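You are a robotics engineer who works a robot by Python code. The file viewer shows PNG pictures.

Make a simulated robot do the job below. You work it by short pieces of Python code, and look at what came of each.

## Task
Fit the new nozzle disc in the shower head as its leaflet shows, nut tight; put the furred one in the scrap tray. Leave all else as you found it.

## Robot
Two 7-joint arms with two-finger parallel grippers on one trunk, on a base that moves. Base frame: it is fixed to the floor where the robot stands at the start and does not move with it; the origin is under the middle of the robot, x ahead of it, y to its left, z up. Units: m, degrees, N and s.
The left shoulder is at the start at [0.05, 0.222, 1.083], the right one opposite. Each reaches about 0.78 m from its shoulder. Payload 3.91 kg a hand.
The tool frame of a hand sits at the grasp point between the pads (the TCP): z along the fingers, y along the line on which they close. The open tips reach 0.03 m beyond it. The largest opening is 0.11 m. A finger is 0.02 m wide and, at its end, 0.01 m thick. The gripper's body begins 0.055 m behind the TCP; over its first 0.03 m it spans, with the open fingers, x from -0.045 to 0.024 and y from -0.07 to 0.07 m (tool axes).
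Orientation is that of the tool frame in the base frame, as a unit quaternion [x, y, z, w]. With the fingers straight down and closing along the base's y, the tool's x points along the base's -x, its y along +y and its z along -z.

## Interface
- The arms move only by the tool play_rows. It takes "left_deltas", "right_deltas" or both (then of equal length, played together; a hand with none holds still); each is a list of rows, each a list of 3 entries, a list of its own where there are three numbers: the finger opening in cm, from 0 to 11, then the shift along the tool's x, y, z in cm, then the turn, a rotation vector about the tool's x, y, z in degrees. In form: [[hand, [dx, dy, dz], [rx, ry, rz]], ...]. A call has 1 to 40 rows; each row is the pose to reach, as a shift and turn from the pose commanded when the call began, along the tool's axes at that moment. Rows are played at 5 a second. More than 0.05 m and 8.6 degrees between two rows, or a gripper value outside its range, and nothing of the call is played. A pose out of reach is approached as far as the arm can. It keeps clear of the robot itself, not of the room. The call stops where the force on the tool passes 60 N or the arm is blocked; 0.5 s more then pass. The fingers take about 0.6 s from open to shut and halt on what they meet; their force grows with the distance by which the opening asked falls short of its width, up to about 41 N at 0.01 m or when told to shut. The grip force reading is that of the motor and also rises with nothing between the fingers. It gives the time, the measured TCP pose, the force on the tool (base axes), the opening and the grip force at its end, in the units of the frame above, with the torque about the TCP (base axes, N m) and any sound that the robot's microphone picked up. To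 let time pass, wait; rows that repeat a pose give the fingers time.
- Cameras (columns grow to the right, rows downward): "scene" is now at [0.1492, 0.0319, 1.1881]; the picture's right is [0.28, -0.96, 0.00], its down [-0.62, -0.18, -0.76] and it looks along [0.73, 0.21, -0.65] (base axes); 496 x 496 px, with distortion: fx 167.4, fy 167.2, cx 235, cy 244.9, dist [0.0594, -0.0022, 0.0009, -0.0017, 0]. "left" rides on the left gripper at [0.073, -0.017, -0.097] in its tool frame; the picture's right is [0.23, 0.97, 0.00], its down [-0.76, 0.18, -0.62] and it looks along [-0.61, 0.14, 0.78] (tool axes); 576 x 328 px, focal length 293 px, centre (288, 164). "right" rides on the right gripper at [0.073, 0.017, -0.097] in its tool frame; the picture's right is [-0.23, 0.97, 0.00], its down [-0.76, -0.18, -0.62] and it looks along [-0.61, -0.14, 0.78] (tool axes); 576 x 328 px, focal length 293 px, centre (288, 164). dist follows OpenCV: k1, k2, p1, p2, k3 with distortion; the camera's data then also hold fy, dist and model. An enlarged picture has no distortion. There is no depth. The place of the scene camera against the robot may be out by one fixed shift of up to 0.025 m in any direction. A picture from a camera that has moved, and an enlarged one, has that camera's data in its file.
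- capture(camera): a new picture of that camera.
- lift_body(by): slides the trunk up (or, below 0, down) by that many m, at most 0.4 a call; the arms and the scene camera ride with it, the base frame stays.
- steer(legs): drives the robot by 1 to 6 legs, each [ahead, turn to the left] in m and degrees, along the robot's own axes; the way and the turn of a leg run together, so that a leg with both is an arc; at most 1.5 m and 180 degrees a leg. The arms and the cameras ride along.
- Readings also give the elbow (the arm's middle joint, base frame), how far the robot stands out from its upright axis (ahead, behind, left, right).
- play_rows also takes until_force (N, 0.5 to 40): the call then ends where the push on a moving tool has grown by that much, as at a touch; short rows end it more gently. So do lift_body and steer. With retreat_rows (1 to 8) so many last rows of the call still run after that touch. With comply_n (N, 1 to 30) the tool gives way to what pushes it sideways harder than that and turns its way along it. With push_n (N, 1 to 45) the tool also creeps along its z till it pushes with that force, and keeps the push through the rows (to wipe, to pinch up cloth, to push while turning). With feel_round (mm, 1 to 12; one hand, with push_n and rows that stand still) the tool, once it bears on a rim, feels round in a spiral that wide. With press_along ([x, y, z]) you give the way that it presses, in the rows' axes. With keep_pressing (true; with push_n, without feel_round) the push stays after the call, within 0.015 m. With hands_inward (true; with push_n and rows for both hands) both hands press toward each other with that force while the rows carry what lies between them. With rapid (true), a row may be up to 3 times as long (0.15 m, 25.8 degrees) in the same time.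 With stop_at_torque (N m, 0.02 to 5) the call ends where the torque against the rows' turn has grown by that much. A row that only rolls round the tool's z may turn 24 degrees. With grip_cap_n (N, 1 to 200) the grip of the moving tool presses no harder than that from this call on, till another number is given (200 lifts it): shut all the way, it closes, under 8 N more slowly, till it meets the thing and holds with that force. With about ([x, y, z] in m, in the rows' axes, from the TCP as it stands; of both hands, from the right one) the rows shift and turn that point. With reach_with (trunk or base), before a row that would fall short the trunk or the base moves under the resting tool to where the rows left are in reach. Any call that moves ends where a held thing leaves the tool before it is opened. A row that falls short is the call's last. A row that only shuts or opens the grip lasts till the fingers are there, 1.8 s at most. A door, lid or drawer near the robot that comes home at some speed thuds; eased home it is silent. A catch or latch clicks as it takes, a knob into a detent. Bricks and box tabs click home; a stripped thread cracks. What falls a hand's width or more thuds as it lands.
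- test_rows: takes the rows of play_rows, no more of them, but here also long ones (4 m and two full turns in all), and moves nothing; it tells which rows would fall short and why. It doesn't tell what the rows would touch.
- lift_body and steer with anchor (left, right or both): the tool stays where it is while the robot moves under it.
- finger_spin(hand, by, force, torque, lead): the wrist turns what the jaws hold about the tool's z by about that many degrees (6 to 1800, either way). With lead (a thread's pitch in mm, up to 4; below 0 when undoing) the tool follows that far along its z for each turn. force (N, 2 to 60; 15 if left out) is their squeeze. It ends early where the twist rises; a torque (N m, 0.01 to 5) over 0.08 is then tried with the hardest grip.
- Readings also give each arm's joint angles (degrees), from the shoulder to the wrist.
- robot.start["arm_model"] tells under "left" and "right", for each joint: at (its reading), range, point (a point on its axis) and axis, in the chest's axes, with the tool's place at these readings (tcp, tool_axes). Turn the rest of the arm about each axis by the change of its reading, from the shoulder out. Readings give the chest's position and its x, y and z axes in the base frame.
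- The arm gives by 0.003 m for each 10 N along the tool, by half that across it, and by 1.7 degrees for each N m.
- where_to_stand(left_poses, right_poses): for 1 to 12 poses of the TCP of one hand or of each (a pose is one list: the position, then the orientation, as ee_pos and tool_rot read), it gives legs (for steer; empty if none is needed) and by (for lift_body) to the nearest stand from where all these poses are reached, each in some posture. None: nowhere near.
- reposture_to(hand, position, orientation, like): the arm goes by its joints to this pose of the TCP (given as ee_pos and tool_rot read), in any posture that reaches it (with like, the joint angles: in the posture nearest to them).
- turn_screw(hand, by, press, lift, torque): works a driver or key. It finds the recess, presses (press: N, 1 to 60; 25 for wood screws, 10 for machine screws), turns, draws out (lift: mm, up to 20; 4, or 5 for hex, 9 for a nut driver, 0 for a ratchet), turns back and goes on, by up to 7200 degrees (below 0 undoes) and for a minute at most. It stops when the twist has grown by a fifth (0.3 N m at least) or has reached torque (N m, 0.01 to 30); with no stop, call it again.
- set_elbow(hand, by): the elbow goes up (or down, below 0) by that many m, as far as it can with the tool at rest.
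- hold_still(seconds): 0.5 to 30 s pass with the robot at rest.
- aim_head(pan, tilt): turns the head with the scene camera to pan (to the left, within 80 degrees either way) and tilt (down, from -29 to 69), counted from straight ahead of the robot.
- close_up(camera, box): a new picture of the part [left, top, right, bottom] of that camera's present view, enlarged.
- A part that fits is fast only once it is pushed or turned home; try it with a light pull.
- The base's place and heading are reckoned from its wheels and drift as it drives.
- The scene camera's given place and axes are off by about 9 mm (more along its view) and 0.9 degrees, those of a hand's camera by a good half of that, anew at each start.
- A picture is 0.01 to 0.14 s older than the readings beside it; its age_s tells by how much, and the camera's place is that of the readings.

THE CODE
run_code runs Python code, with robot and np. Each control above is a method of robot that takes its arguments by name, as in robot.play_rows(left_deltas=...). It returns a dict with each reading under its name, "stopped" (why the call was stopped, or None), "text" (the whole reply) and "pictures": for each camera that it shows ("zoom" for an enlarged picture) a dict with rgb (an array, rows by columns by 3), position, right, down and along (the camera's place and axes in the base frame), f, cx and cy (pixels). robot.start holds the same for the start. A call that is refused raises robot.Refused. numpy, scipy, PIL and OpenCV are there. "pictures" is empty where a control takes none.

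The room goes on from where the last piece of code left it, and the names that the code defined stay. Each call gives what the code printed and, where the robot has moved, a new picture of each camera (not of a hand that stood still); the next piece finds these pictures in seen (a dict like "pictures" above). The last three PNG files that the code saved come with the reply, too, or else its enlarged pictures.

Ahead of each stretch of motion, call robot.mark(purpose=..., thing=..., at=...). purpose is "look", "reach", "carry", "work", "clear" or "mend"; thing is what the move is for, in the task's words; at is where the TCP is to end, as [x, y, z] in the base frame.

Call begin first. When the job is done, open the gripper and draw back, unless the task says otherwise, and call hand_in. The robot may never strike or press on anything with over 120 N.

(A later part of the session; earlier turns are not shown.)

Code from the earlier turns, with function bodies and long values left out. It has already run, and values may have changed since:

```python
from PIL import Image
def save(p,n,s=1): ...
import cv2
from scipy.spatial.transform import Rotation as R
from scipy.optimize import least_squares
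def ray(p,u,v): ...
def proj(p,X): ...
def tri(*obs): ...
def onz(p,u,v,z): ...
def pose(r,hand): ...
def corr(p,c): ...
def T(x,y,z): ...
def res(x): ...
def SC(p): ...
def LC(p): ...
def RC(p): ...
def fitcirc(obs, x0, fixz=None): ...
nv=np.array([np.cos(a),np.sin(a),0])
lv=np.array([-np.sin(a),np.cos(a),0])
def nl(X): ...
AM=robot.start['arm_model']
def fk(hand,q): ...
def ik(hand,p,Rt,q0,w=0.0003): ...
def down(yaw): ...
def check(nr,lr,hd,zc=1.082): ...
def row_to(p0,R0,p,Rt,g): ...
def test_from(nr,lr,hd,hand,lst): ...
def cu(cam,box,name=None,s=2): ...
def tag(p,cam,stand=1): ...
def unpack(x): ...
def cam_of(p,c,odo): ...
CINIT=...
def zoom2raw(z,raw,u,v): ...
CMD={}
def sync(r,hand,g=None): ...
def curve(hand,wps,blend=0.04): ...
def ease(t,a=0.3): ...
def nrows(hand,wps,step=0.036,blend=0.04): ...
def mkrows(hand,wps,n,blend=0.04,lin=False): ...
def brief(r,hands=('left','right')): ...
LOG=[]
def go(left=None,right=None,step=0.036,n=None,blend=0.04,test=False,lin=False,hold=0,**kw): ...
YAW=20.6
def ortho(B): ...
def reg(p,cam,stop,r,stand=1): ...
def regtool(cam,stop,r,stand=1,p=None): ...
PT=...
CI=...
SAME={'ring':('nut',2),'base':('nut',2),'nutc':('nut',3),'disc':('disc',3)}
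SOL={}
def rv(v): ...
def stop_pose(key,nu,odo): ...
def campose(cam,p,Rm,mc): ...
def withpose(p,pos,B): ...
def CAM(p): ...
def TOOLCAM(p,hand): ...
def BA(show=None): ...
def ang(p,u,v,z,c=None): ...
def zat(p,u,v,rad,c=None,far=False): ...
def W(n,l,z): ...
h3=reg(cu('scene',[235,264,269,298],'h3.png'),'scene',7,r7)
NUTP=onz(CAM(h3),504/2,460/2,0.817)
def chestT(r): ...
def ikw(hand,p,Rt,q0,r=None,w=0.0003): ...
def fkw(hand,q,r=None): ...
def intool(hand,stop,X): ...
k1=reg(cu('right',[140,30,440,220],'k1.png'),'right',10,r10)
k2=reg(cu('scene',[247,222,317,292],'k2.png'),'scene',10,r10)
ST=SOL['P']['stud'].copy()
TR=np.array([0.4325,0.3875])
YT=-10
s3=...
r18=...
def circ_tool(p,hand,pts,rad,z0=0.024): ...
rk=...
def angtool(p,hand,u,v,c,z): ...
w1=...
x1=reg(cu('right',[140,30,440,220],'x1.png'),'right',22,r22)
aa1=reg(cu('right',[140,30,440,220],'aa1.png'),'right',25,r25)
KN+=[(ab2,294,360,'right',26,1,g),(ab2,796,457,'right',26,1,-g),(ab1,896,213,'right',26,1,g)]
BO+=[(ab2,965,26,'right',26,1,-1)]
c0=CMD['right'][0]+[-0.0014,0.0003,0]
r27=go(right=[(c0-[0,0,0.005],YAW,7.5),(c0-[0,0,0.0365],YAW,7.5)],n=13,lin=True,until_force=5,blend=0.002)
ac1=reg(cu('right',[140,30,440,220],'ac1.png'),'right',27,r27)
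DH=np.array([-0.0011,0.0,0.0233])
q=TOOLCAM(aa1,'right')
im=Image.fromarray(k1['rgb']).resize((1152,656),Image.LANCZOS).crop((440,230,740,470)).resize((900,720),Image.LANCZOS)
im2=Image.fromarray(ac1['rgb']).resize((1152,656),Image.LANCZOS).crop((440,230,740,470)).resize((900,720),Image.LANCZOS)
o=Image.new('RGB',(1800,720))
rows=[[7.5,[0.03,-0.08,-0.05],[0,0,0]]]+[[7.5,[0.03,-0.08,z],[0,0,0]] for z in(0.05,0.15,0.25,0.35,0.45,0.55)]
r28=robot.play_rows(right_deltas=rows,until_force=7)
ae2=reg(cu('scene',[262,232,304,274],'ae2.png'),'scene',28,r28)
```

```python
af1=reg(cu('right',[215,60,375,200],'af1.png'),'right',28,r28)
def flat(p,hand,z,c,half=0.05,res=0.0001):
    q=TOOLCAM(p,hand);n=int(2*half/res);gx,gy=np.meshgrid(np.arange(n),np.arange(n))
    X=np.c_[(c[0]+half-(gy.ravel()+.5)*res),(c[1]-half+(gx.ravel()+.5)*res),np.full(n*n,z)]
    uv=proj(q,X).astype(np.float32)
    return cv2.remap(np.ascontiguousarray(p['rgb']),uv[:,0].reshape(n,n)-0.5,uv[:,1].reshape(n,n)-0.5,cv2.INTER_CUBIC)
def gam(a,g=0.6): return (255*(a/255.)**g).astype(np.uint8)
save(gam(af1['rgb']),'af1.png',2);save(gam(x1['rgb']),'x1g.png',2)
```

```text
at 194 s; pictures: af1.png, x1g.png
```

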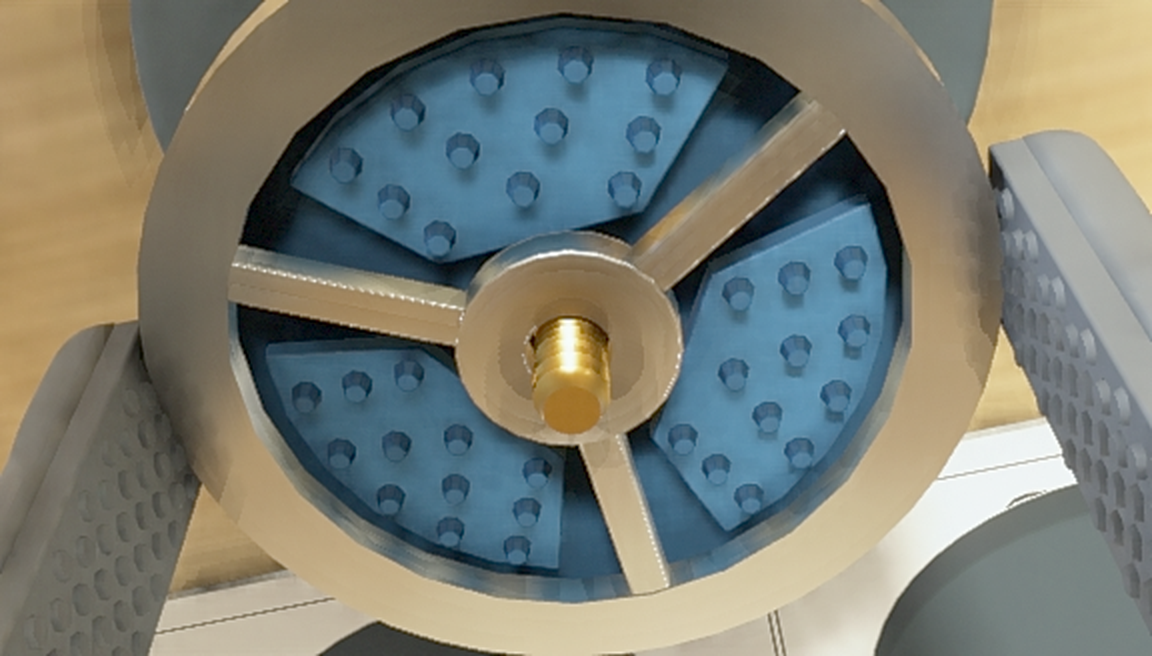

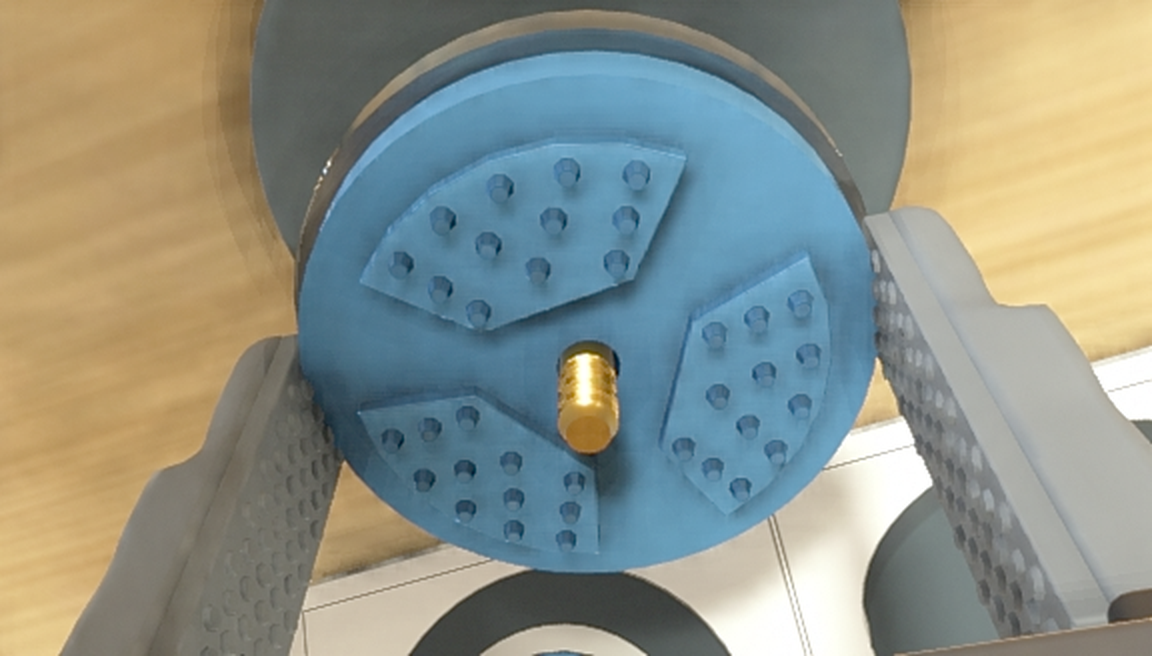

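```python
NZ={'now':(af1,[(346,171),(663,83),(440,246),(624,196),(307,404),(408,381),(537,479),(516,556),(738,301),(850,269),(681,446),(748,505)]),
'held':(x1,[(401,270),(636,181),(479,320),(616,268),(393,444),(467,424),(574,487),(566,545),(713,340),(799,309),(683,454),(739,494)]),
'old':(k1,[(414,235),(656,167),(486,290),(626,251),(387,410),(464,394),(562,466),(547,523),(715,330),(799,306),(673,441),(723,485)])}
def nzfit(k,z):
    p,pts=NZ[k];X=np.array([onz(TOOLCAM(p,'right'),u/2,v/2,z) for u,v in pts]);c=X.mean(0);return c,np.linalg.norm(X-c,axis=1).mean()
h=onz(TOOLCAM(x1,'right'),588.5/2,366/2,0.0233);print('hole',h)
from scipy.optimize import brentq
zn=brentq(lambda z:nzfit('held',z)[0][0]-h[0],0.01,0.03);c,rm=nzfit('held',zn);print('nozzle top',zn,c,rm)
for k,(p,hub,stud) in {'now':(af1,(569,348),(572,409)),'old':(k1,(587,364),(588,415))}.items():
    z=brentq(lambda z:nzfit(k,z)[1]-rm,0.01,0.04);print(k,'disc',nzfit(k,z)[0],'disc top z',z+0.0233-zn)
rr_=[(138,300),(185,120),(280,0),(870,0),(950,100),(1001,280),(950,465),(790,605),(570,655),(360,615),(200,480)]
xr,e=circ_tool(af1,'right',rr_,0.045);print('ring now',xr,e,onz(TOOLCAM(af1,'right'),569/2,348/2,xr[2]))
xr0,e=circ_tool(k1,'right',rk,0.045);print('ring old',xr0)
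```

```text
hole [-0.0011 -0.0001  0.0233]
nozzle top 0.01814836497278297 [-0.0011 -0.0001  0.0181] 0.024338856438300697
now disc [-0.0017 -0.      0.026 ] disc top z 0.031123408410510752
old disc [ 0.0001 -0.      0.0214] disc top z 0.02659295855052299
ring now [-0.0008 -0.      0.023 ] [-0.3 -0.3  0.5  0.5 -0.2 -0.6  0.1  0.2 -0.2  0.5 -0.2] [0.0001 0.0001 0.023 ]
ring old [-0.0004 -0.0002  0.0225]
at 194 s; pictures: none, as the robot has not moved
```

```python
prs=[((624,196),(396,403)),((440,246),(574,429)),((738,301),(328,308)),((681,446),(420,234)),((408,381),(653,362)),((537,479),(569,259))]
cA,cS=CAM(af1),CAM(ae2)
X=np.array([tri((cA,a[0]/2,a[1]/2),(cS,b[0]/2,b[1]/2))[0] for a,b in prs]);print(X,X.mean(0))
H=tri((cA,569/2,348/2),(cS,497.5/2,319/2));S_=tri((cA,572/2,409/2),(cS,513/2,250/2));print('hub',H,'stud',S_)
print('disc-hub',nl(X.mean(0)-H[0]),'stud-hub',nl(S_[0]-H[0]))
prs=[((626,251),(451,408)),((486,290),(557,424)),((715,330),(409,351)),((673,441),(464,307)),((464,394),(603,381)),((562,466),(551,319))]
cA,cS=CAM(k1),CAM(k2)
X=np.array([tri((cA,a[0]/2,a[1]/2),(cS,b[0]/2,b[1]/2))[0] for a,b in prs])
H=tri((cA,587/2,364/2),(cS,507/2,367/2));S_=tri((cA,588/2,415/2),(cS,517/2,317/2))
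print('OLD disc-hub',nl(X.mean(0)-H[0]),'stud-hub',nl(S_[0]-H[0]))
```

```text
[[0.5683 0.222  0.8918]
 [0.5762 0.2041 0.8922]
 [0.5786 0.236  0.892 ]
 [0.5981 0.2338 0.8921]
 [0.5937 0.2021 0.8916]
 [0.6056 0.218  0.8914]] [0.5867 0.2193 0.8918]
hub (array([0.5847, 0.2184, 0.8955]), [0.0002, 0.0002]) stud (array([0.586 , 0.2189, 0.9047]), [0.0001, 0.0001])
disc-hub [ 0.0022  0.0001 -0.0036] stud-hub [ 0.0013 -0.      0.0093]
OLD disc-hub [-0.0001  0.0002  0.0007] stud-hub [-0.0006  0.0003  0.013 ]
at 194 s; pictures: none, as the robot has not moved
```

```python
robot.mark(purpose='work',thing='spoked ring',at=[0.586,0.219,0.916])
rows=[[7.5,[-0.11,0.03,-0.08],[0,0,0]]]+[[7.5,[-0.11,0.03,z],[0,0,0]] for z in(0.0,0.1,0.2,0.3,0.4,0.5,0.6,0.7)]
r29=robot.play_rows(right_deltas=rows,until_force=8);sync(r29,'right');LOG.append(r29);brief(r29,['right'])
ag1=reg(cu('right',[215,60,375,200],'ag1.png'),'right',29,r29);ag2=reg(cu('scene',[262,232,304,274],'ag2.png'),'scene',29,r29)
```

```text
t 196.9 stopped: stopped in row 9 (right hand): the force on the tool changed by as much as was asked; the commanded pose now lies on the row's line, as far along as the tool got
right [0.5851 0.2177 0.9159] rpy [ 0.27  0.18 20.51] cmd [0.5851 0.2177 0.9159] F [0.1, 0.1, 0.2] M [0.02, -0.02, 0.0] w 0.0887 gf 41.1 q [90.1, 3.3, -84.3, 63.3, -92.1, 95.0, -120.0]
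  > right joints allow a turn about the tool's z of: [290.0, -50.0]
  > stopped in row 9 (right hand): the force on the tool changed by as much as was asked; the commanded pose now lies on the row's line, as far along as the tool got
  base [0.1187, 0.0196, 20.4] chest [0.1149, 0.0201, 1.0797]
at 197 s; pictures: scene, right, ag1.png, ag2.png
```

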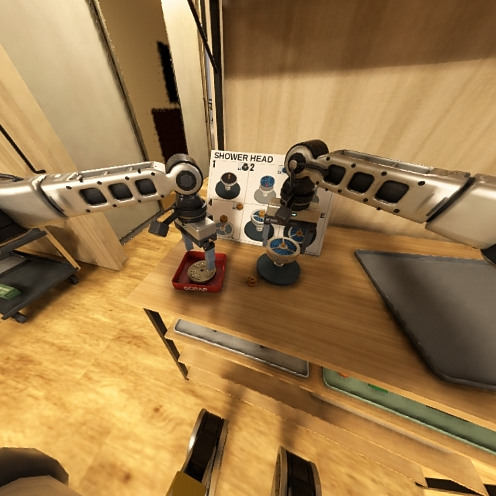

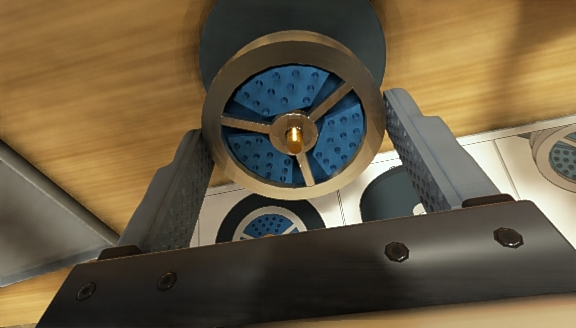

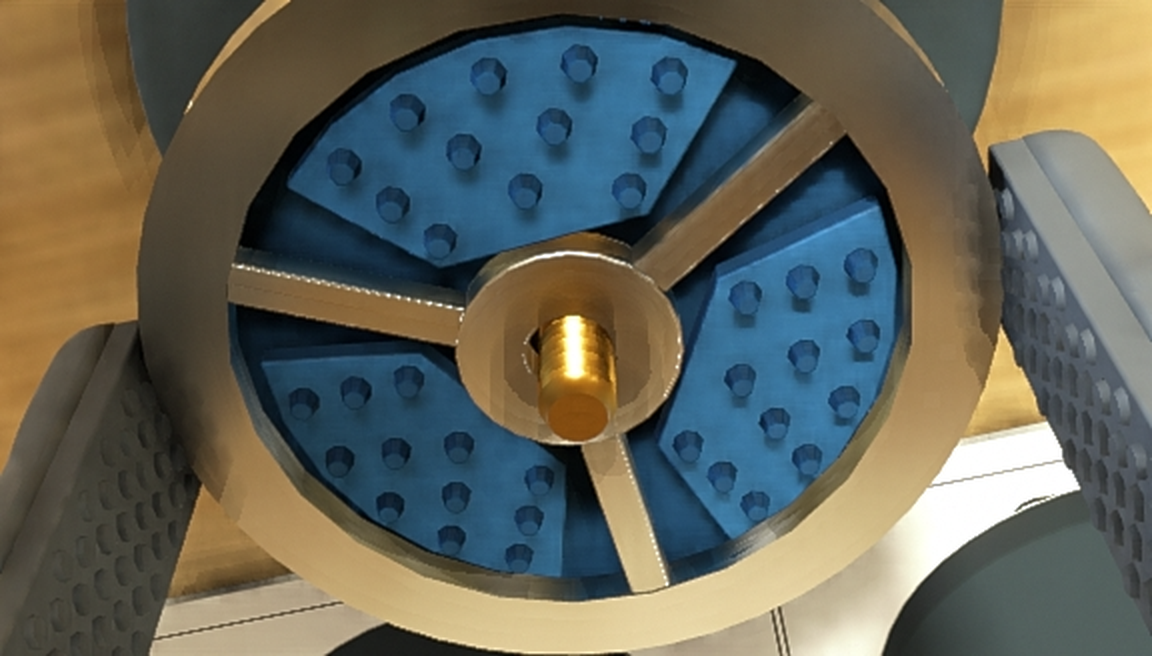

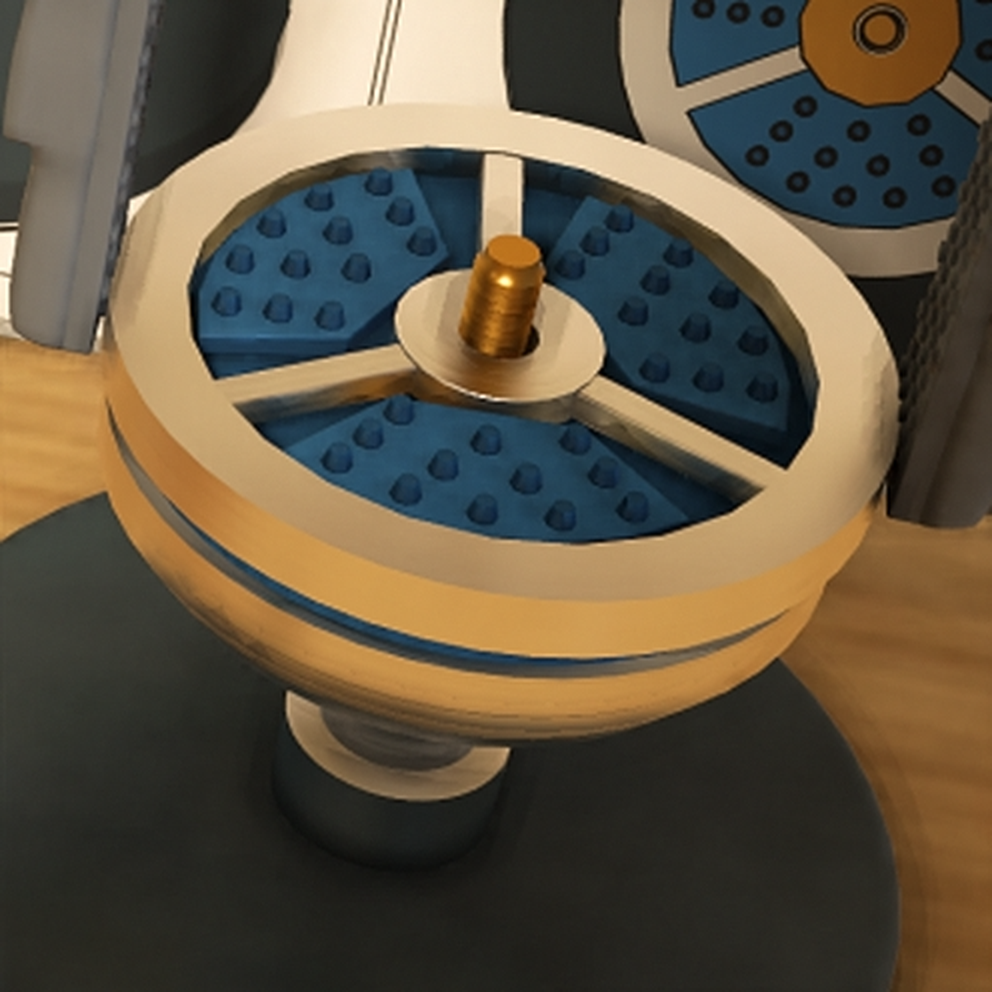

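```python
def frame(z,x):
    z=np.array(z,float);z/=np.linalg.norm(z);x=np.array(x,float);x=x-z*(x@z);x/=np.linalg.norm(x);return R.from_matrix(np.c_[x,np.cross(z,x),z])
up=np.array([0,0,1.])
def ikm(hand,p,Rt,q0):
    c,A_=chestT(LOG[-1]);pl=A_.T@(np.array(p)-c);Rl=A_.T@Rt.as_matrix();rg=np.array(AM[hand]['range']);mid=rg.mean(1);hw=(rg[:,1]-rg[:,0])/2
    q0=np.clip(np.array(q0,float),rg[:,0]+.5,rg[:,1]-.5)
    def f(q):
        P,Rm,_=fk(hand,q);return np.r_[(P-pl)*30,R.from_matrix(Rm@Rl.T).as_rotvec()*9,(q-q0)*0.0008,0.03*((q-mid)/hw)**8]
    s=least_squares(f,q0,bounds=(rg[:,0],rg[:,1]),max_nfev=40);return s.x,np.linalg.norm(s.fun[:3])/30+np.linalg.norm(s.fun[3:6])/9*0.1
def track(hand,pa,Ra,pb,Rb,q,n=8):
    worst=0;rvv=(Rb*Ra.inv()).as_rotvec();mj=0
    for t in np.arange(1,n+1)/n:
        q2,e=ikm(hand,pa+(pb-pa)*t,R.from_rotvec(rvv*t)*Ra,q);worst=max(worst,e);mj=max(mj,np.abs(q2-q).max());q=q2
    return q,worst,mj,np.degrees(np.linalg.norm(rvv))
H=W(0.48,0.0,0.94)
qL0,_=ikm('left',NUTP+[0,0,0.08],down(-18),r18['left_joint angles']);qR0=np.array(r29['right_joint angles']);print(qL0)
for roll in (-135,-90,-45,0,45,90):
    xdir=-nv*np.cos(np.radians(roll))+up*np.sin(np.radians(roll))
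    q,e,mj,an_=track('left',NUTP+[0,0,0.08],down(-18),H,frame(-lv,xdir),qL0);print('L',roll,np.round(q),round(e,4),round(mj),round(an_),nl(fkw('left',q)[2][3]))
    q,e,mj,an_=track('right',ST+[0,0,0.06],down(YAW),H,frame(lv,xdir),qR0);print('R',roll,np.round(q),round(e,4),round(mj),round(an_),nl(fkw('right',q)[2][3]))
```

```text
[ 84.9234  28.4666 -82.2758  99.7127  86.4779 -95.9608  32.2315]
L -135 [  28.   44.  -42.  116.  128.  -42. -116.] 0.0 41 124 [0.2845 0.3961 0.889 ]
R -135 [  74.   46.  -99.  115. -164.  -23. -172.] 0.0018 21 149 [ 0.3735 -0.447   1.0175]
L -90 [ 27.  43. -41. 116. 127. -43. -70.] 0.0 23 101 [0.2833 0.3943 0.8863]
R -90 [  89.   43. -117.  115. -136.  -29. -151.] 0.0 31 120 [ 0.3929 -0.4346  1.0661]
L -45 [ 28.  44. -43. 116. 128. -42. -26.] 0.0 13 90 [0.2851 0.397  0.8903]
R -45 [  23.   25.  -33.  122.  -90.   51. -172.] 0.0383 23 98 [ 0.2852 -0.3613  0.8337]
L 0 [ 31.  46. -47. 116. 132. -39.  16.] 0.0 11 96 [0.2901 0.4039 0.9011]
R 0 [  29.   35.  -44.  115.  -65.   41. -152.] 0.0 14 90 [ 0.2989 -0.4023  0.8658]
L 45 [ 35.  49. -52. 116. 138. -37.  56.] 0.0 11 116 [0.2973 0.4123 0.9167]
R 45 [  34.   38.  -50.  115.  -59.   36. -111.] 0.0 12 98 [ 0.309  -0.4157  0.8835]
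L 90 [ 40.  51. -58. 116. 144. -34.  96.] 0.0 16 144 [0.3045 0.4191 0.9325]
R 90 [ 40.  41. -59. 115. -49.  31. -73.] 0.0 13 120 [ 0.3221 -0.4295  0.9077]
at 197 s; pictures: none, as the robot has not moved
```

```python
def hand_pts(hand,g):
    P=[]
    def box(x0,x1,y0,y1,z0,z1):
        for x in np.linspace(x0,x1,5):
            for y in np.linspace(y0,y1,9):
                for z in np.linspace(z0,z1,4):P.append([x,y,z])
    h=g/200
    for s_ in(1,-1):box(-.01,.01,s_*h,s_*(h+.012),-.055,.0305)
    box(-.045,.024,-.07,.07,-.11,-.055);box(-.05,.05,-.05,.05,-.24,-.11)
    cy=-0.017 if hand=='left' else 0.017;box(.05,.105,cy-.025,cy+.025,-.135,-.08)
    return np.array(P)
def clearance(hand,wps,blend=0.04,n=30):
    rows,_=mkrows(hand,wps,n,blend,True);p0,R0,_=CMD[hand];out={}
    for g,d,rr in rows:
        X=p0+R0.apply(np.array(d)/100)+(R0*R.from_rotvec(np.radians(rr))).apply(hand_pts(hand,g))
        def cyl(c,rad,z0,z1):return np.hypot(np.maximum(np.linalg.norm(X[:,:2]-c[:2],axis=1)-rad,0),np.maximum(np.maximum(X[:,2]-z1,z0-X[:,2]),0)).min()
        N_=X@nv
        for k,v in {'ring':cyl(ST,.045,.86,.8935),'stud':cyl(ST,.004,.88,.9055),'base':cyl(ST,.065,.8,.813),'scrap':cyl(np.r_[TR,0],.088,.8,.829),'table':X[:,2].min()-.8,'leaflet':((0.713+(X[:,2]-0.8)*0.55-N_)*0.87).min()}.items():out[k]=round(min(out.get(k,9),v),4)
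    return out
c45=np.sqrt(.5);RH=frame(lv,-nv*c45+up*c45);LH=frame(-lv,-nv*c45-up*c45)
def slerp(Ra,Rb,t): return R.from_rotvec((Rb*Ra.inv()).as_rotvec()*t)*Ra
robot.mark(purpose='clear',thing='spoked ring',at=list(map(float,CMD['right'][0]+[0,0,0.03])))
r=robot.play_rows(right_deltas=[[9.5,[0,0,-0.02],[0,0,0]],[10.2,[0,0,-0.05],[0,0,0]],[10.2,[0,0,-0.1],[0,0,0]],[10.2,[0,0,-1.2],[0,0,0]],[10.2,[0,0,-3.0],[0,0,0]]])
sync(r,'right',10.2);CMD['right'][1]=down(YAW);LOG.append(r);brief(r,['right']);r30=r
ah1=reg(cu('scene',[262,232,304,274],'ah1.png'),'scene',30,r);ah2=reg(cu('right',[180,20,400,170],'ah2.png'),'right',30,r)
wr=[(W(0.585,-0.04,0.972),slerp(down(YAW),RH,0.25),8.5),(W(0.48,-0.125,0.945),RH,4.6)]
print(clearance('right',wr));go(right=wr,test=True)
NB=onz(CAM(h3),504/2,460/2,0.8168);print(NB)
print([ang(h3,u,v,0.8118,NB) for u,v in[(362,455),(363,517),(400,573),(466,605),(641,530),(636,466)]],[ang(h3,u,v,0.7998,NB) for u,v in[(456,681),(535,683),(390,648)]])
```

```text
t 198.8 stopped: None
right [0.5862 0.2187 0.946 ] rpy [ 0.29  0.3  20.51] cmd [0.5862 0.2187 0.946 ] F [0.1, 0.2, -0.5] M [-0.01, -0.03, -0.01] w 0.102 gf 0.2 q [93.1, 2.7, -82.8, 62.2, -90.3, 97.8, -120.2]
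  > right joints allow a turn about the tool's z of: [290.0, -50.0]
  base [0.1187, 0.0196, 20.4] chest [0.115, 0.0201, 1.0797]
{'ring': np.float64(0.0245), 'stud': np.float64(0.042), 'base': np.float64(0.1028), 'scrap': np.float64(0.1232), 'table': np.float64(0.0637), 'leaflet': np.float64(0.1292)}
20 every row is in reach
[0.493  0.251  0.8168]
[(108.7, 0.0138), (140.2, 0.0137), (170.6, 0.014), (-160.1, 0.0138), (-70.4, 0.0138), (-38.2, 0.0138)] [(-160.9, 0.0137), (-128.7, 0.0136), (169.1, 0.014)]
at 199 s; pictures: scene, right, ah1.png, ah2.png
```

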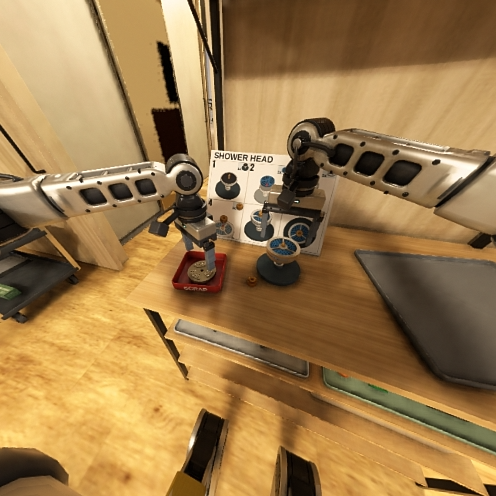

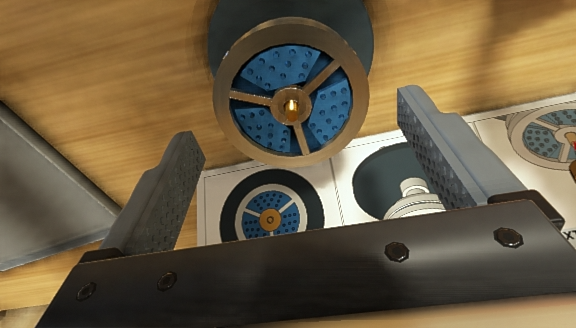

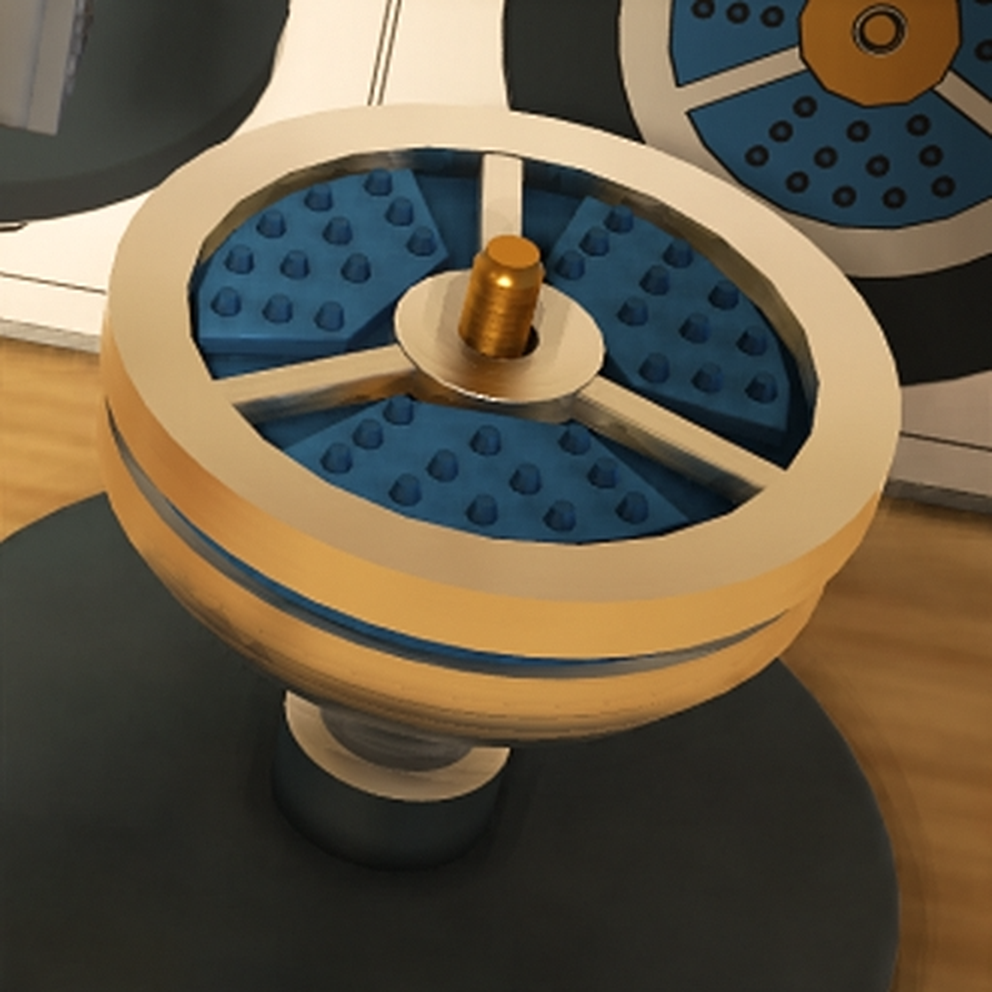

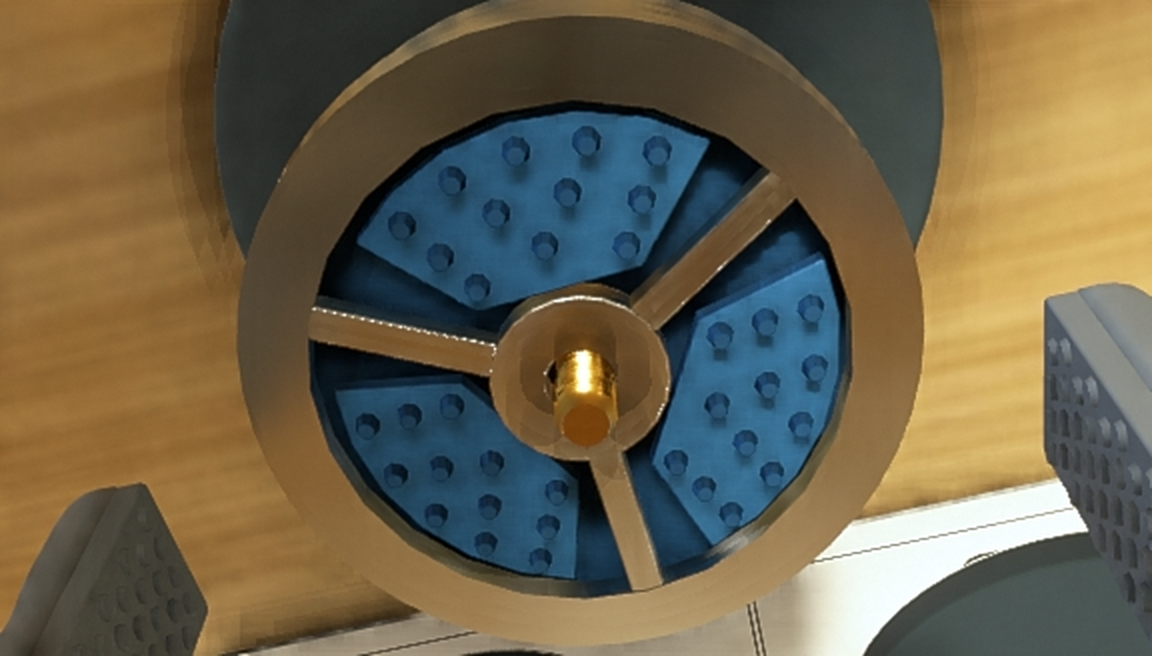

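```python
robot.mark(purpose='mend',thing='nut',at=list(map(float,wr[-1][0])))
r31=go(right=wr)
YN=-25
CMD['left'][1]=down(YT)
wl=[([0.475,0.29,0.90],-20,5.5),([NB[0]-0.001,NB[1],0.872],YN,4.4)]
print(clearance('left',wl),clearance('left',wl+[([NB[0],NB[1],0.831],YN,3.8)],0.002))
if not r31['stopped'] and 'every row' in go(left=wl,test=True):
    robot.mark(purpose='mend',thing='nut',at=[float(NB[0]),float(NB[1]),0.872])
    r32=go(left=wl)
    ai1=reg(cu('left',[215,40,375,170],'ai1.png'),'left',32,r32);ai2=reg(cu('scene',[215,225,305,315],'ai2.png'),'scene',32,r32)
```

```text
t 203.2 stopped: None
right [0.4927 0.0542 0.9458] rpy [89.86 45.38 20.15] cmd [0.4931 0.0536 0.945 ] F [0.2, -0.2, 0.8] M [-0.03, -0.01, 0.03] w 0.0471 gf 0.1 q [24.5, 57.6, -37.3, 115.3, -34.4, 48.9, -128.0]
  > right joints allow a turn about the tool's z of: [360.0, -70.0]
  base [0.1187, 0.0196, 20.4] chest [0.115, 0.02, 1.0798]
{'ring': np.float64(0.0346), 'stud': np.float64(0.0539), 'base': np.float64(0.0371), 'scrap': np.float64(0.0273), 'table': np.float64(0.0415), 'leaflet': np.float64(0.1325)} {'ring': np.float64(0.0076), 'stud': np.float64(0.0486), 'base': np.float64(0.0226), 'scrap': np.float64(0.0273), 'table': np.float64(0.0005), 'leaflet': np.float64(0.112)}
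7 every row is in reach
t 205.2 stopped: None
left [0.4954 0.2526 0.8725] rpy [  0.46  -0.49 -24.71] cmd [0.492 0.251 0.872] F [0.1, -0.2, -1.0] M [-0.01, -0.01, -0.01] w 0.0442 gf 0.0 q [81.5, 28.5, -82.5, 99.4, 82.6, -94.4, 25.0]
  > left joints allow a turn about the tool's z of: [190.0, -150.0]
  base [0.1187, 0.0196, 20.4] chest [0.115, 0.02, 1.0801]
at 205 s; pictures: scene, right, left, ai1.png, ai2.png
```

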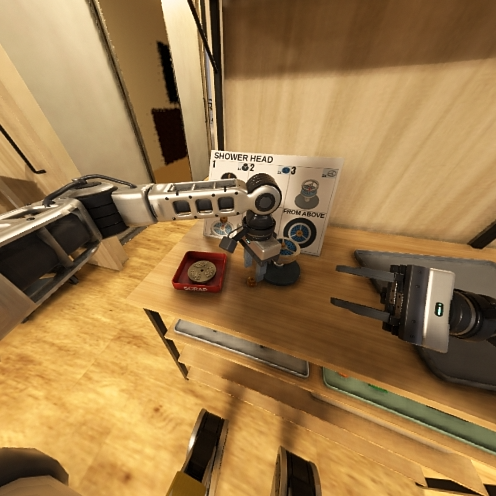

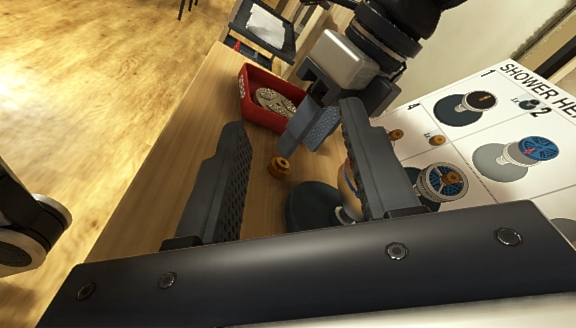

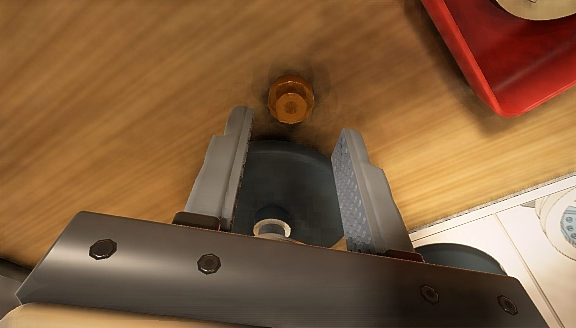

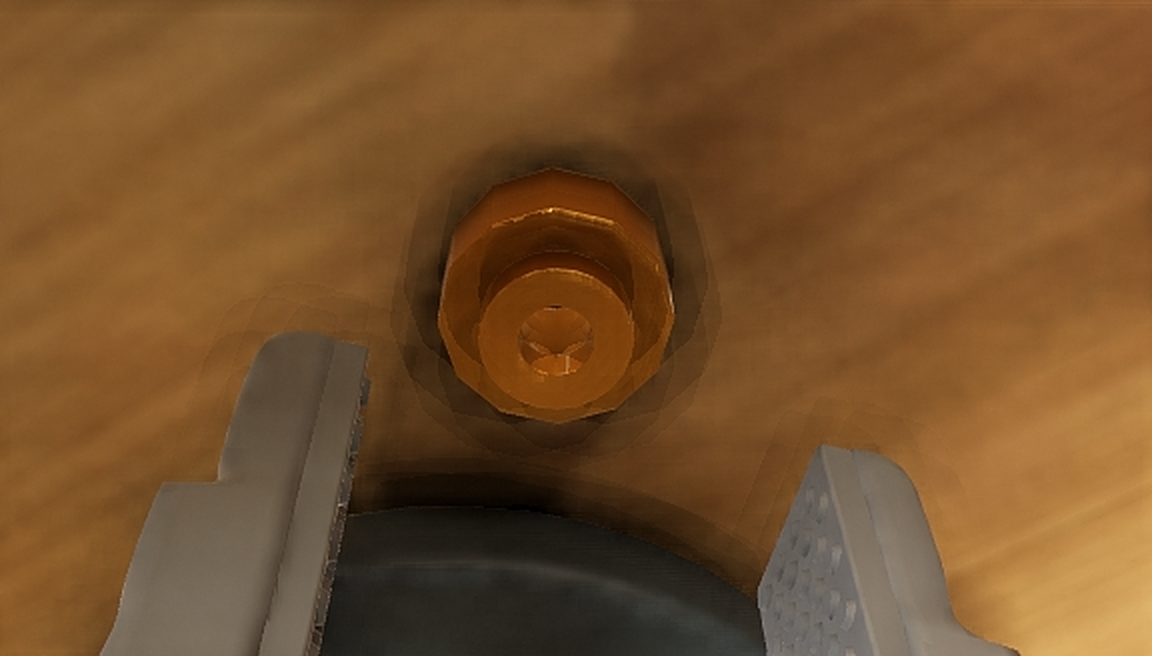

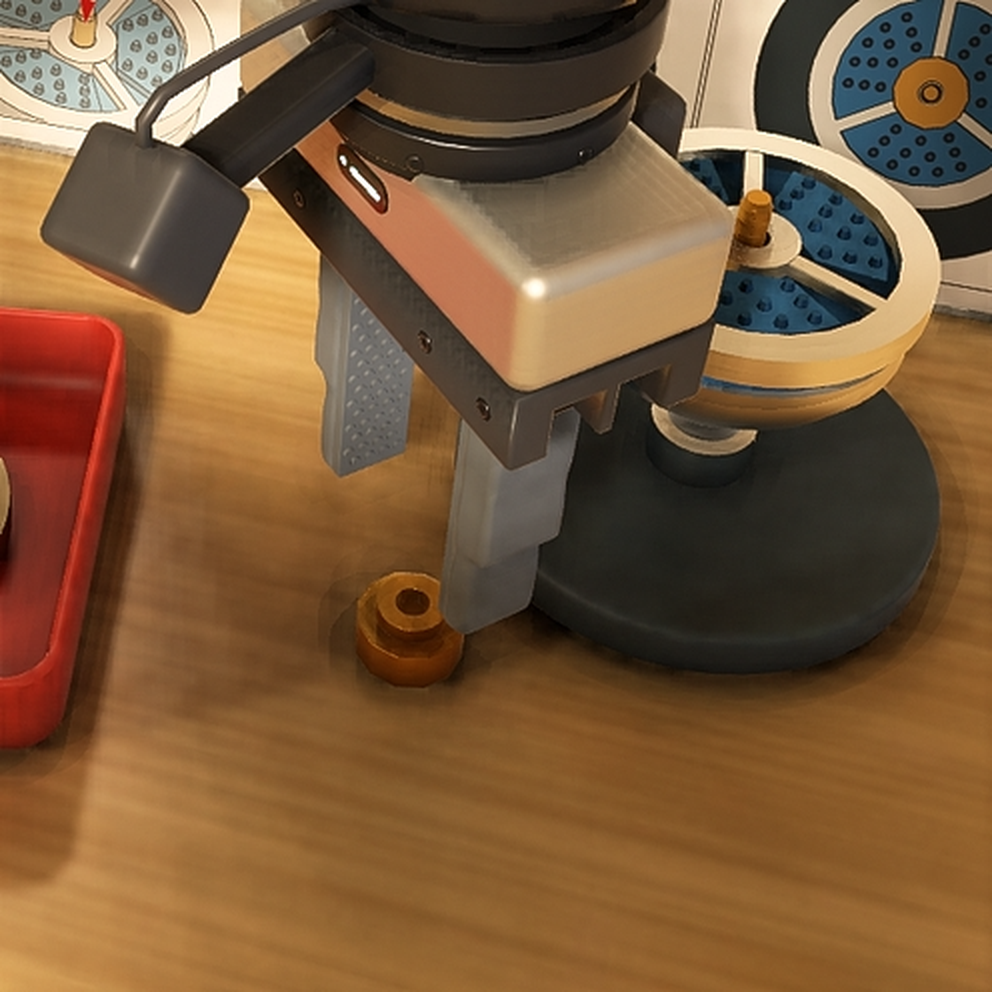

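```python
ai3=reg(cu('right',[235,20,435,210],'ai3.png'),'right',32,r32)
g=0.0442/2
KN+=[(ai2,341,477,'left',32,1,g),(ai2,405,451,'left',32,-1,g),(ai1,369,347,'left',32,1,-g),(ai1,823,445,'left',32,1,g),(ai1,758,595,'left',32,-1,g)]
BO+=[(ai2,425,342,'left',32,0,-1),(ai2,484,409,'left',32,1,-1),(ai2,298,198,'left',32,0,1)]
PT['nb']=[(ai1,555,341),(ai2,413,602),(h3,504,460),(s3,176,693)];PT['stud']+=[(ai2,760,198)];PT['lfA']+=[(ai2,930,93)]
CI['nbody']=[(ai1,[(439,320),(450,262),(492,222),(555,209),(615,226),(660,265),(674,320),(658,374),(612,410),(557,424),(500,411),(456,374)])];CINIT['nbody']=[0.493,0.251,0.812,0.0137];SAME['nbody']=('nb',2)
BA(show=['nb','stud'])
NB=SOL['P']['nb'].copy();pp,Rm=stop_pose(('left',32),SOL['nu'],SOL['odo']);print('tool',pp,'nut in tool',intool('left',32,NB))
print([ang(ai1,u,v,SOL['C']['nbody'][2],NB)[0]%30 for u,v in CI['nbody'][0][1]])
```

```text
cost 152.4 1060 504 {'left': array([-0.0031, -0.0041, -0.0065,  0.0039, -0.0042, -0.0085]), 'right': array([-0.0027, -0.0013, -0.0046, -0.003 ,  0.0027, -0.0069]), 'scene': array([-0.0153,  0.0047, -0.0127,  0.0097, -0.0078, -0.0164])} odo [-0.0025 -0.0006 -0.0029] fin [0.0096 0.0004 0.0009] bolt [ 0.0231  0.0252  0.0458 -0.0636]
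stud [0.5854 0.2187 0.9053] nl [ 0.6249 -0.0034  0.9053] sd [0.0004 0.0003 0.0011]
nb [0.4938 0.2515 0.816 ] nl [0.551  0.0597 0.816 ] sd [0.0008 0.0004 0.0016]
circ ring [0.586  0.2187 0.8927 0.0449]
circ nutc [0.5862 0.2189 0.9095 0.0137]
circ base [0.5862 0.219  0.8129 0.0648]
circ disc [ 0.6435 -0.154   0.8133  0.0405]
circ ring2 [0.5853 0.2187 0.8934 0.0448]
circ old [0.5857 0.2192 0.8877 0.041 ]
circ gask [0.5854 0.2185 0.8799 0.0387]
circ nbody [0.4938 0.2515 0.8113 0.014 ]
big ('kn', 342) [-0.1  2.6]
big ('kn', 281) [-0.2  2.9]
big ('lfBR', 892) [-3.4  1.1]
big cring [ 0.   3.1  0.6  0.2  0.   0.3  0.5  0.  -1. ]
big cdisc [-0.5  2.7  0.6 -0.8 -1.1  1.4  0.9 -1.3]
big cdisc [ 0.7 -0.5  1.1 -2.6 -1.   0.7  0.3 -0.6 -2.7]
big ('nu', ('scene', 0)) [-3.7 -1.   0.  -0.3  0.2 -0.1]
tool [0.4958 0.2529 0.8724] nut in tool [ 0.0016 -0.0025  0.0563]
[18.099999999999994, 17.0, 19.0, 19.099999999999994, 19.30000000000001, 19.5, 19.599999999999994, 19.6, 19.3, 20.1, 19.9, 19.200000000000003]
at 205 s; pictures: ai3.png
```

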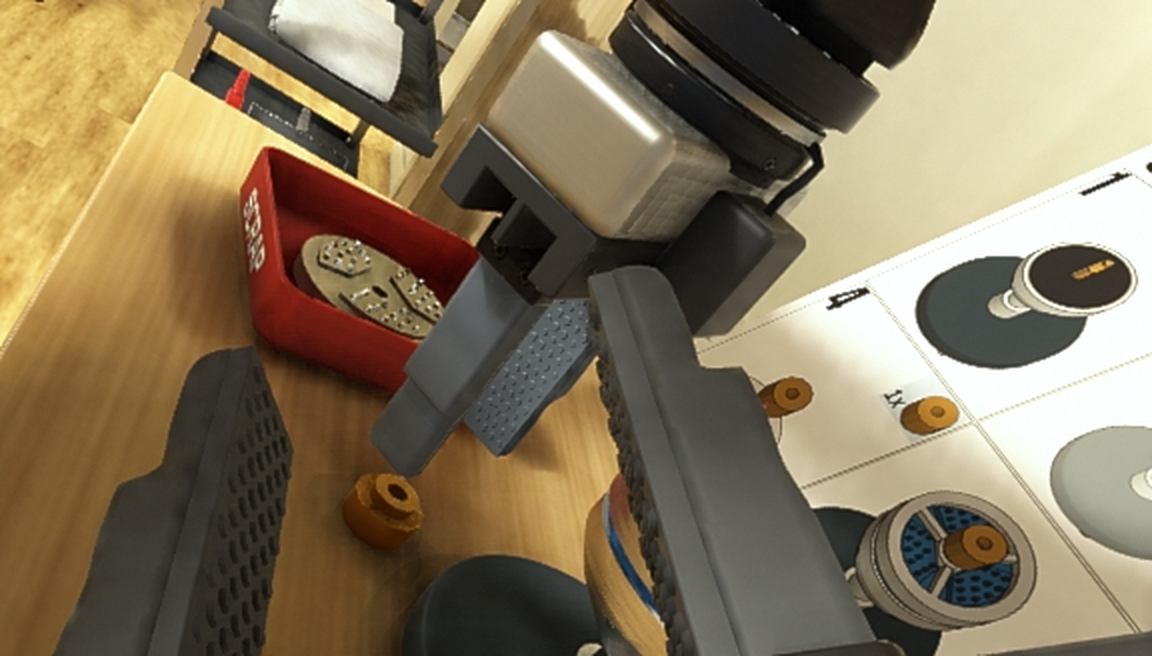

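```python
tgt=CMD['left'][0]+(np.array([NB[0],NB[1],0.8312])-pp);YN=-26
Rn=R.from_euler('xy',[-0.4,0.4],degrees=True)*down(YN)
robot.mark(purpose='mend',thing='nut',at=list(map(float,tgt)))
mid=CMD['left'][0]+np.r_[(tgt-CMD['left'][0])[:2],-0.012]
r33=go(left=[(mid,Rn,4.0),(tgt,Rn,3.8)],n=7,until_force=5,blend=0.005)
aj1=reg(cu('left',[210,80,390,210],'aj1.png'),'left',33,r33);aj2=reg(cu('right',[235,60,435,230],'aj2.png'),'right',33,r33)
```

```text
t 207.6 stopped: None
left [0.4927 0.2493 0.8294] rpy [  0.03  -0.11 -25.65] cmd [0.49   0.2496 0.8308] F [-0.3, 1.1, 0.5] M [0.0, 0.02, -0.03] w 0.0381 gf 0.3 q [77.1, 28.3, -84.8, 98.6, 78.7, -90.7, 23.5]
  > left joints allow a turn about the tool's z of: [190.0, -150.0]
  base [0.1187, 0.0196, 20.4] chest [0.115, 0.02, 1.0801]
at 208 s; pictures: scene, left, aj1.png, aj2.png
```

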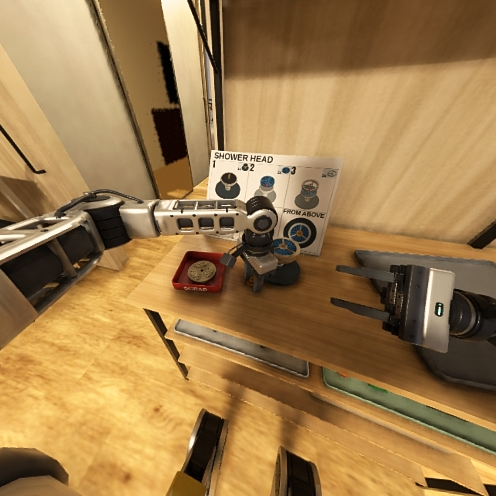

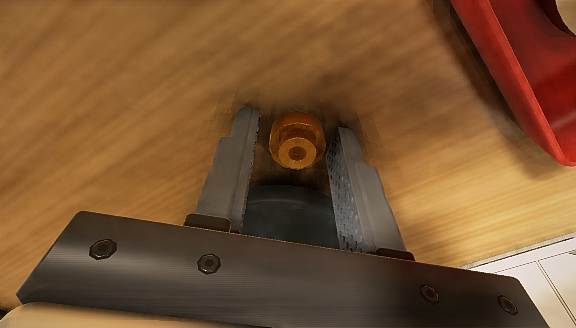

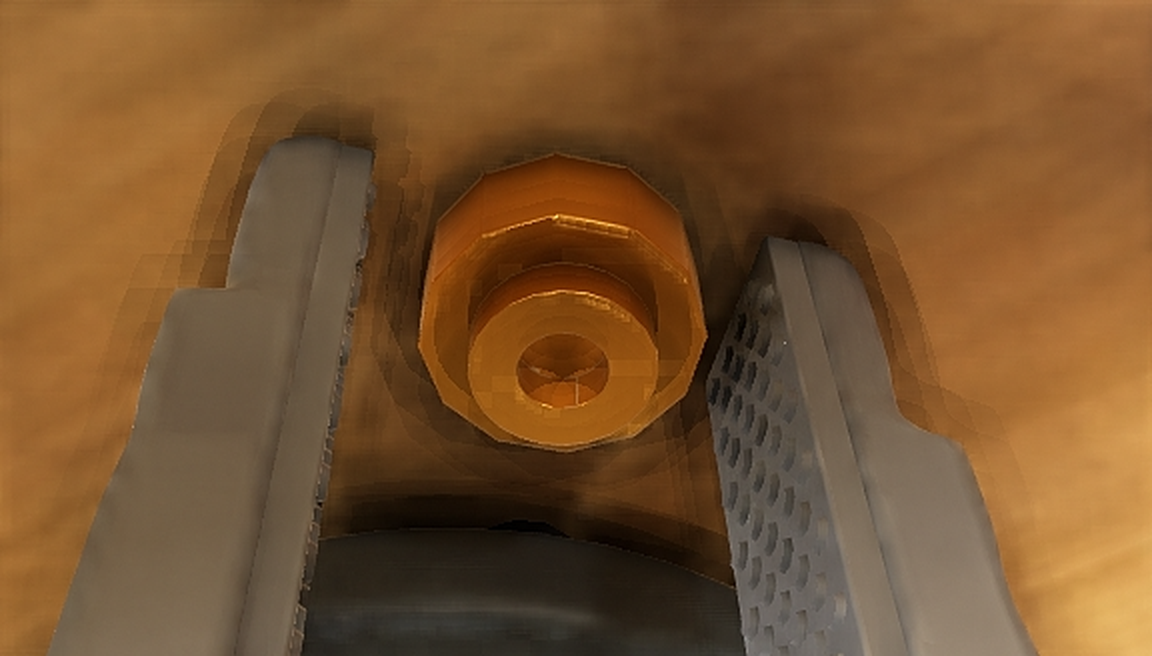

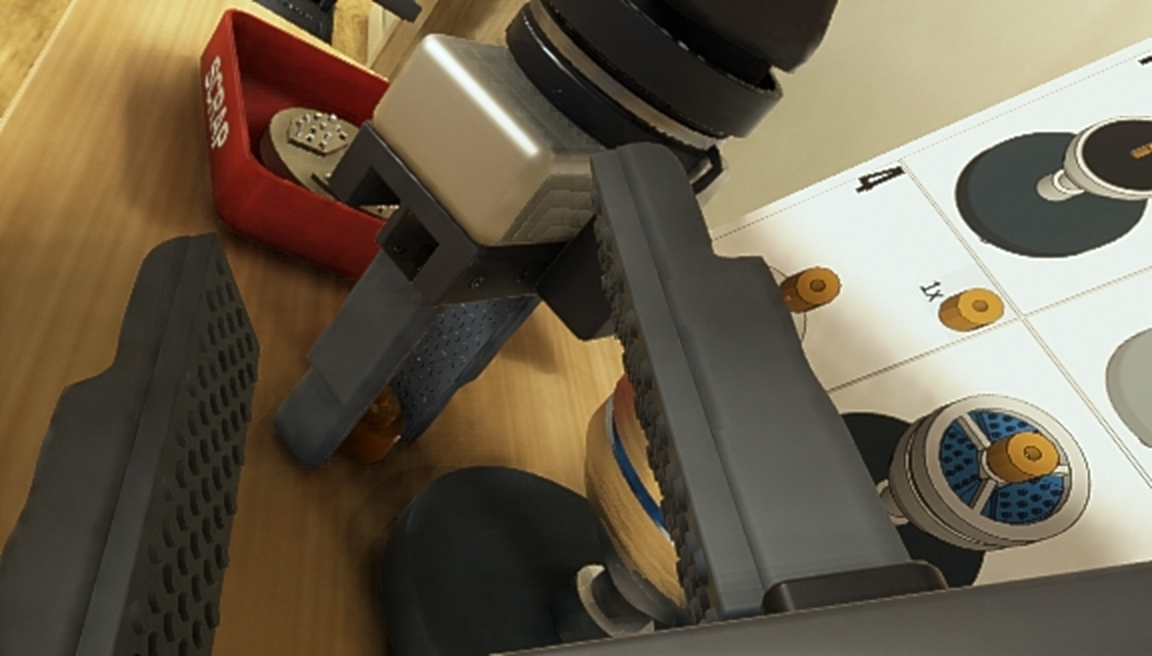

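```python
nb=[(419,345),(432,281),(482,236),(556,216),(632,229),(688,273),(707,335),(689,393),(636,436),(565,452),(494,440),(440,400)]
x,e=circ_tool(aj1,'left',nb,0.01385,0.018);print(x,e,[round(angtool(aj1,'left',u,v,x,x[2])%30,1) for u,v in nb])
d=[float(np.clip(x[0]*100,-0.1,0.1)),float(x[1]*100),0.0];print(d)
p=CMD['left'][0]+CMD['left'][1].apply(np.array(d)/100)
r34=robot.play_rows(left_deltas=[[3.4,d,[0,0,0]]]+[[0,d,[0,0,0]]]*5);CMD['left']=[p,CMD['left'][1],0];LOG.append(r34);brief(r34,['left'])
ak1=reg(cu('left',[210,80,390,210],'ak1.png'),'left',34,r34)
```

```text
[0.0008 0.0009 0.0178] [-0.1  0.1  0.  -0.1 -0.   0.  -0.   0.1  0.  -0.1  0.   0.1] [np.float64(15.6), np.float64(14.5), np.float64(16.3), np.float64(16.9), np.float64(17.4), np.float64(17.6), np.float64(16.8), np.float64(17.5), np.float64(16.9), np.float64(15.7), np.float64(14.8), np.float64(14.3)]
[0.0821576631394283, 0.08628692176682773, 0.0]
t 209.1 stopped: None
left [0.4924 0.2512 0.8303] rpy [  0.02  -0.11 -25.18] cmd [0.4897 0.2507 0.8308] F [-1.2, 0.2, 1.6] M [-0.03, 0.01, -0.01] w 0.0251 gf 40.8 q [77.1, 28.5, -84.8, 98.8, 78.7, -90.7, 24.0]
  > left joints allow a turn about the tool's z of: [190.0, -150.0]
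  base [0.1187, 0.0196, 20.4] chest [0.1149, 0.02, 1.0801]
at 209 s; pictures: scene, left, ak1.png
```

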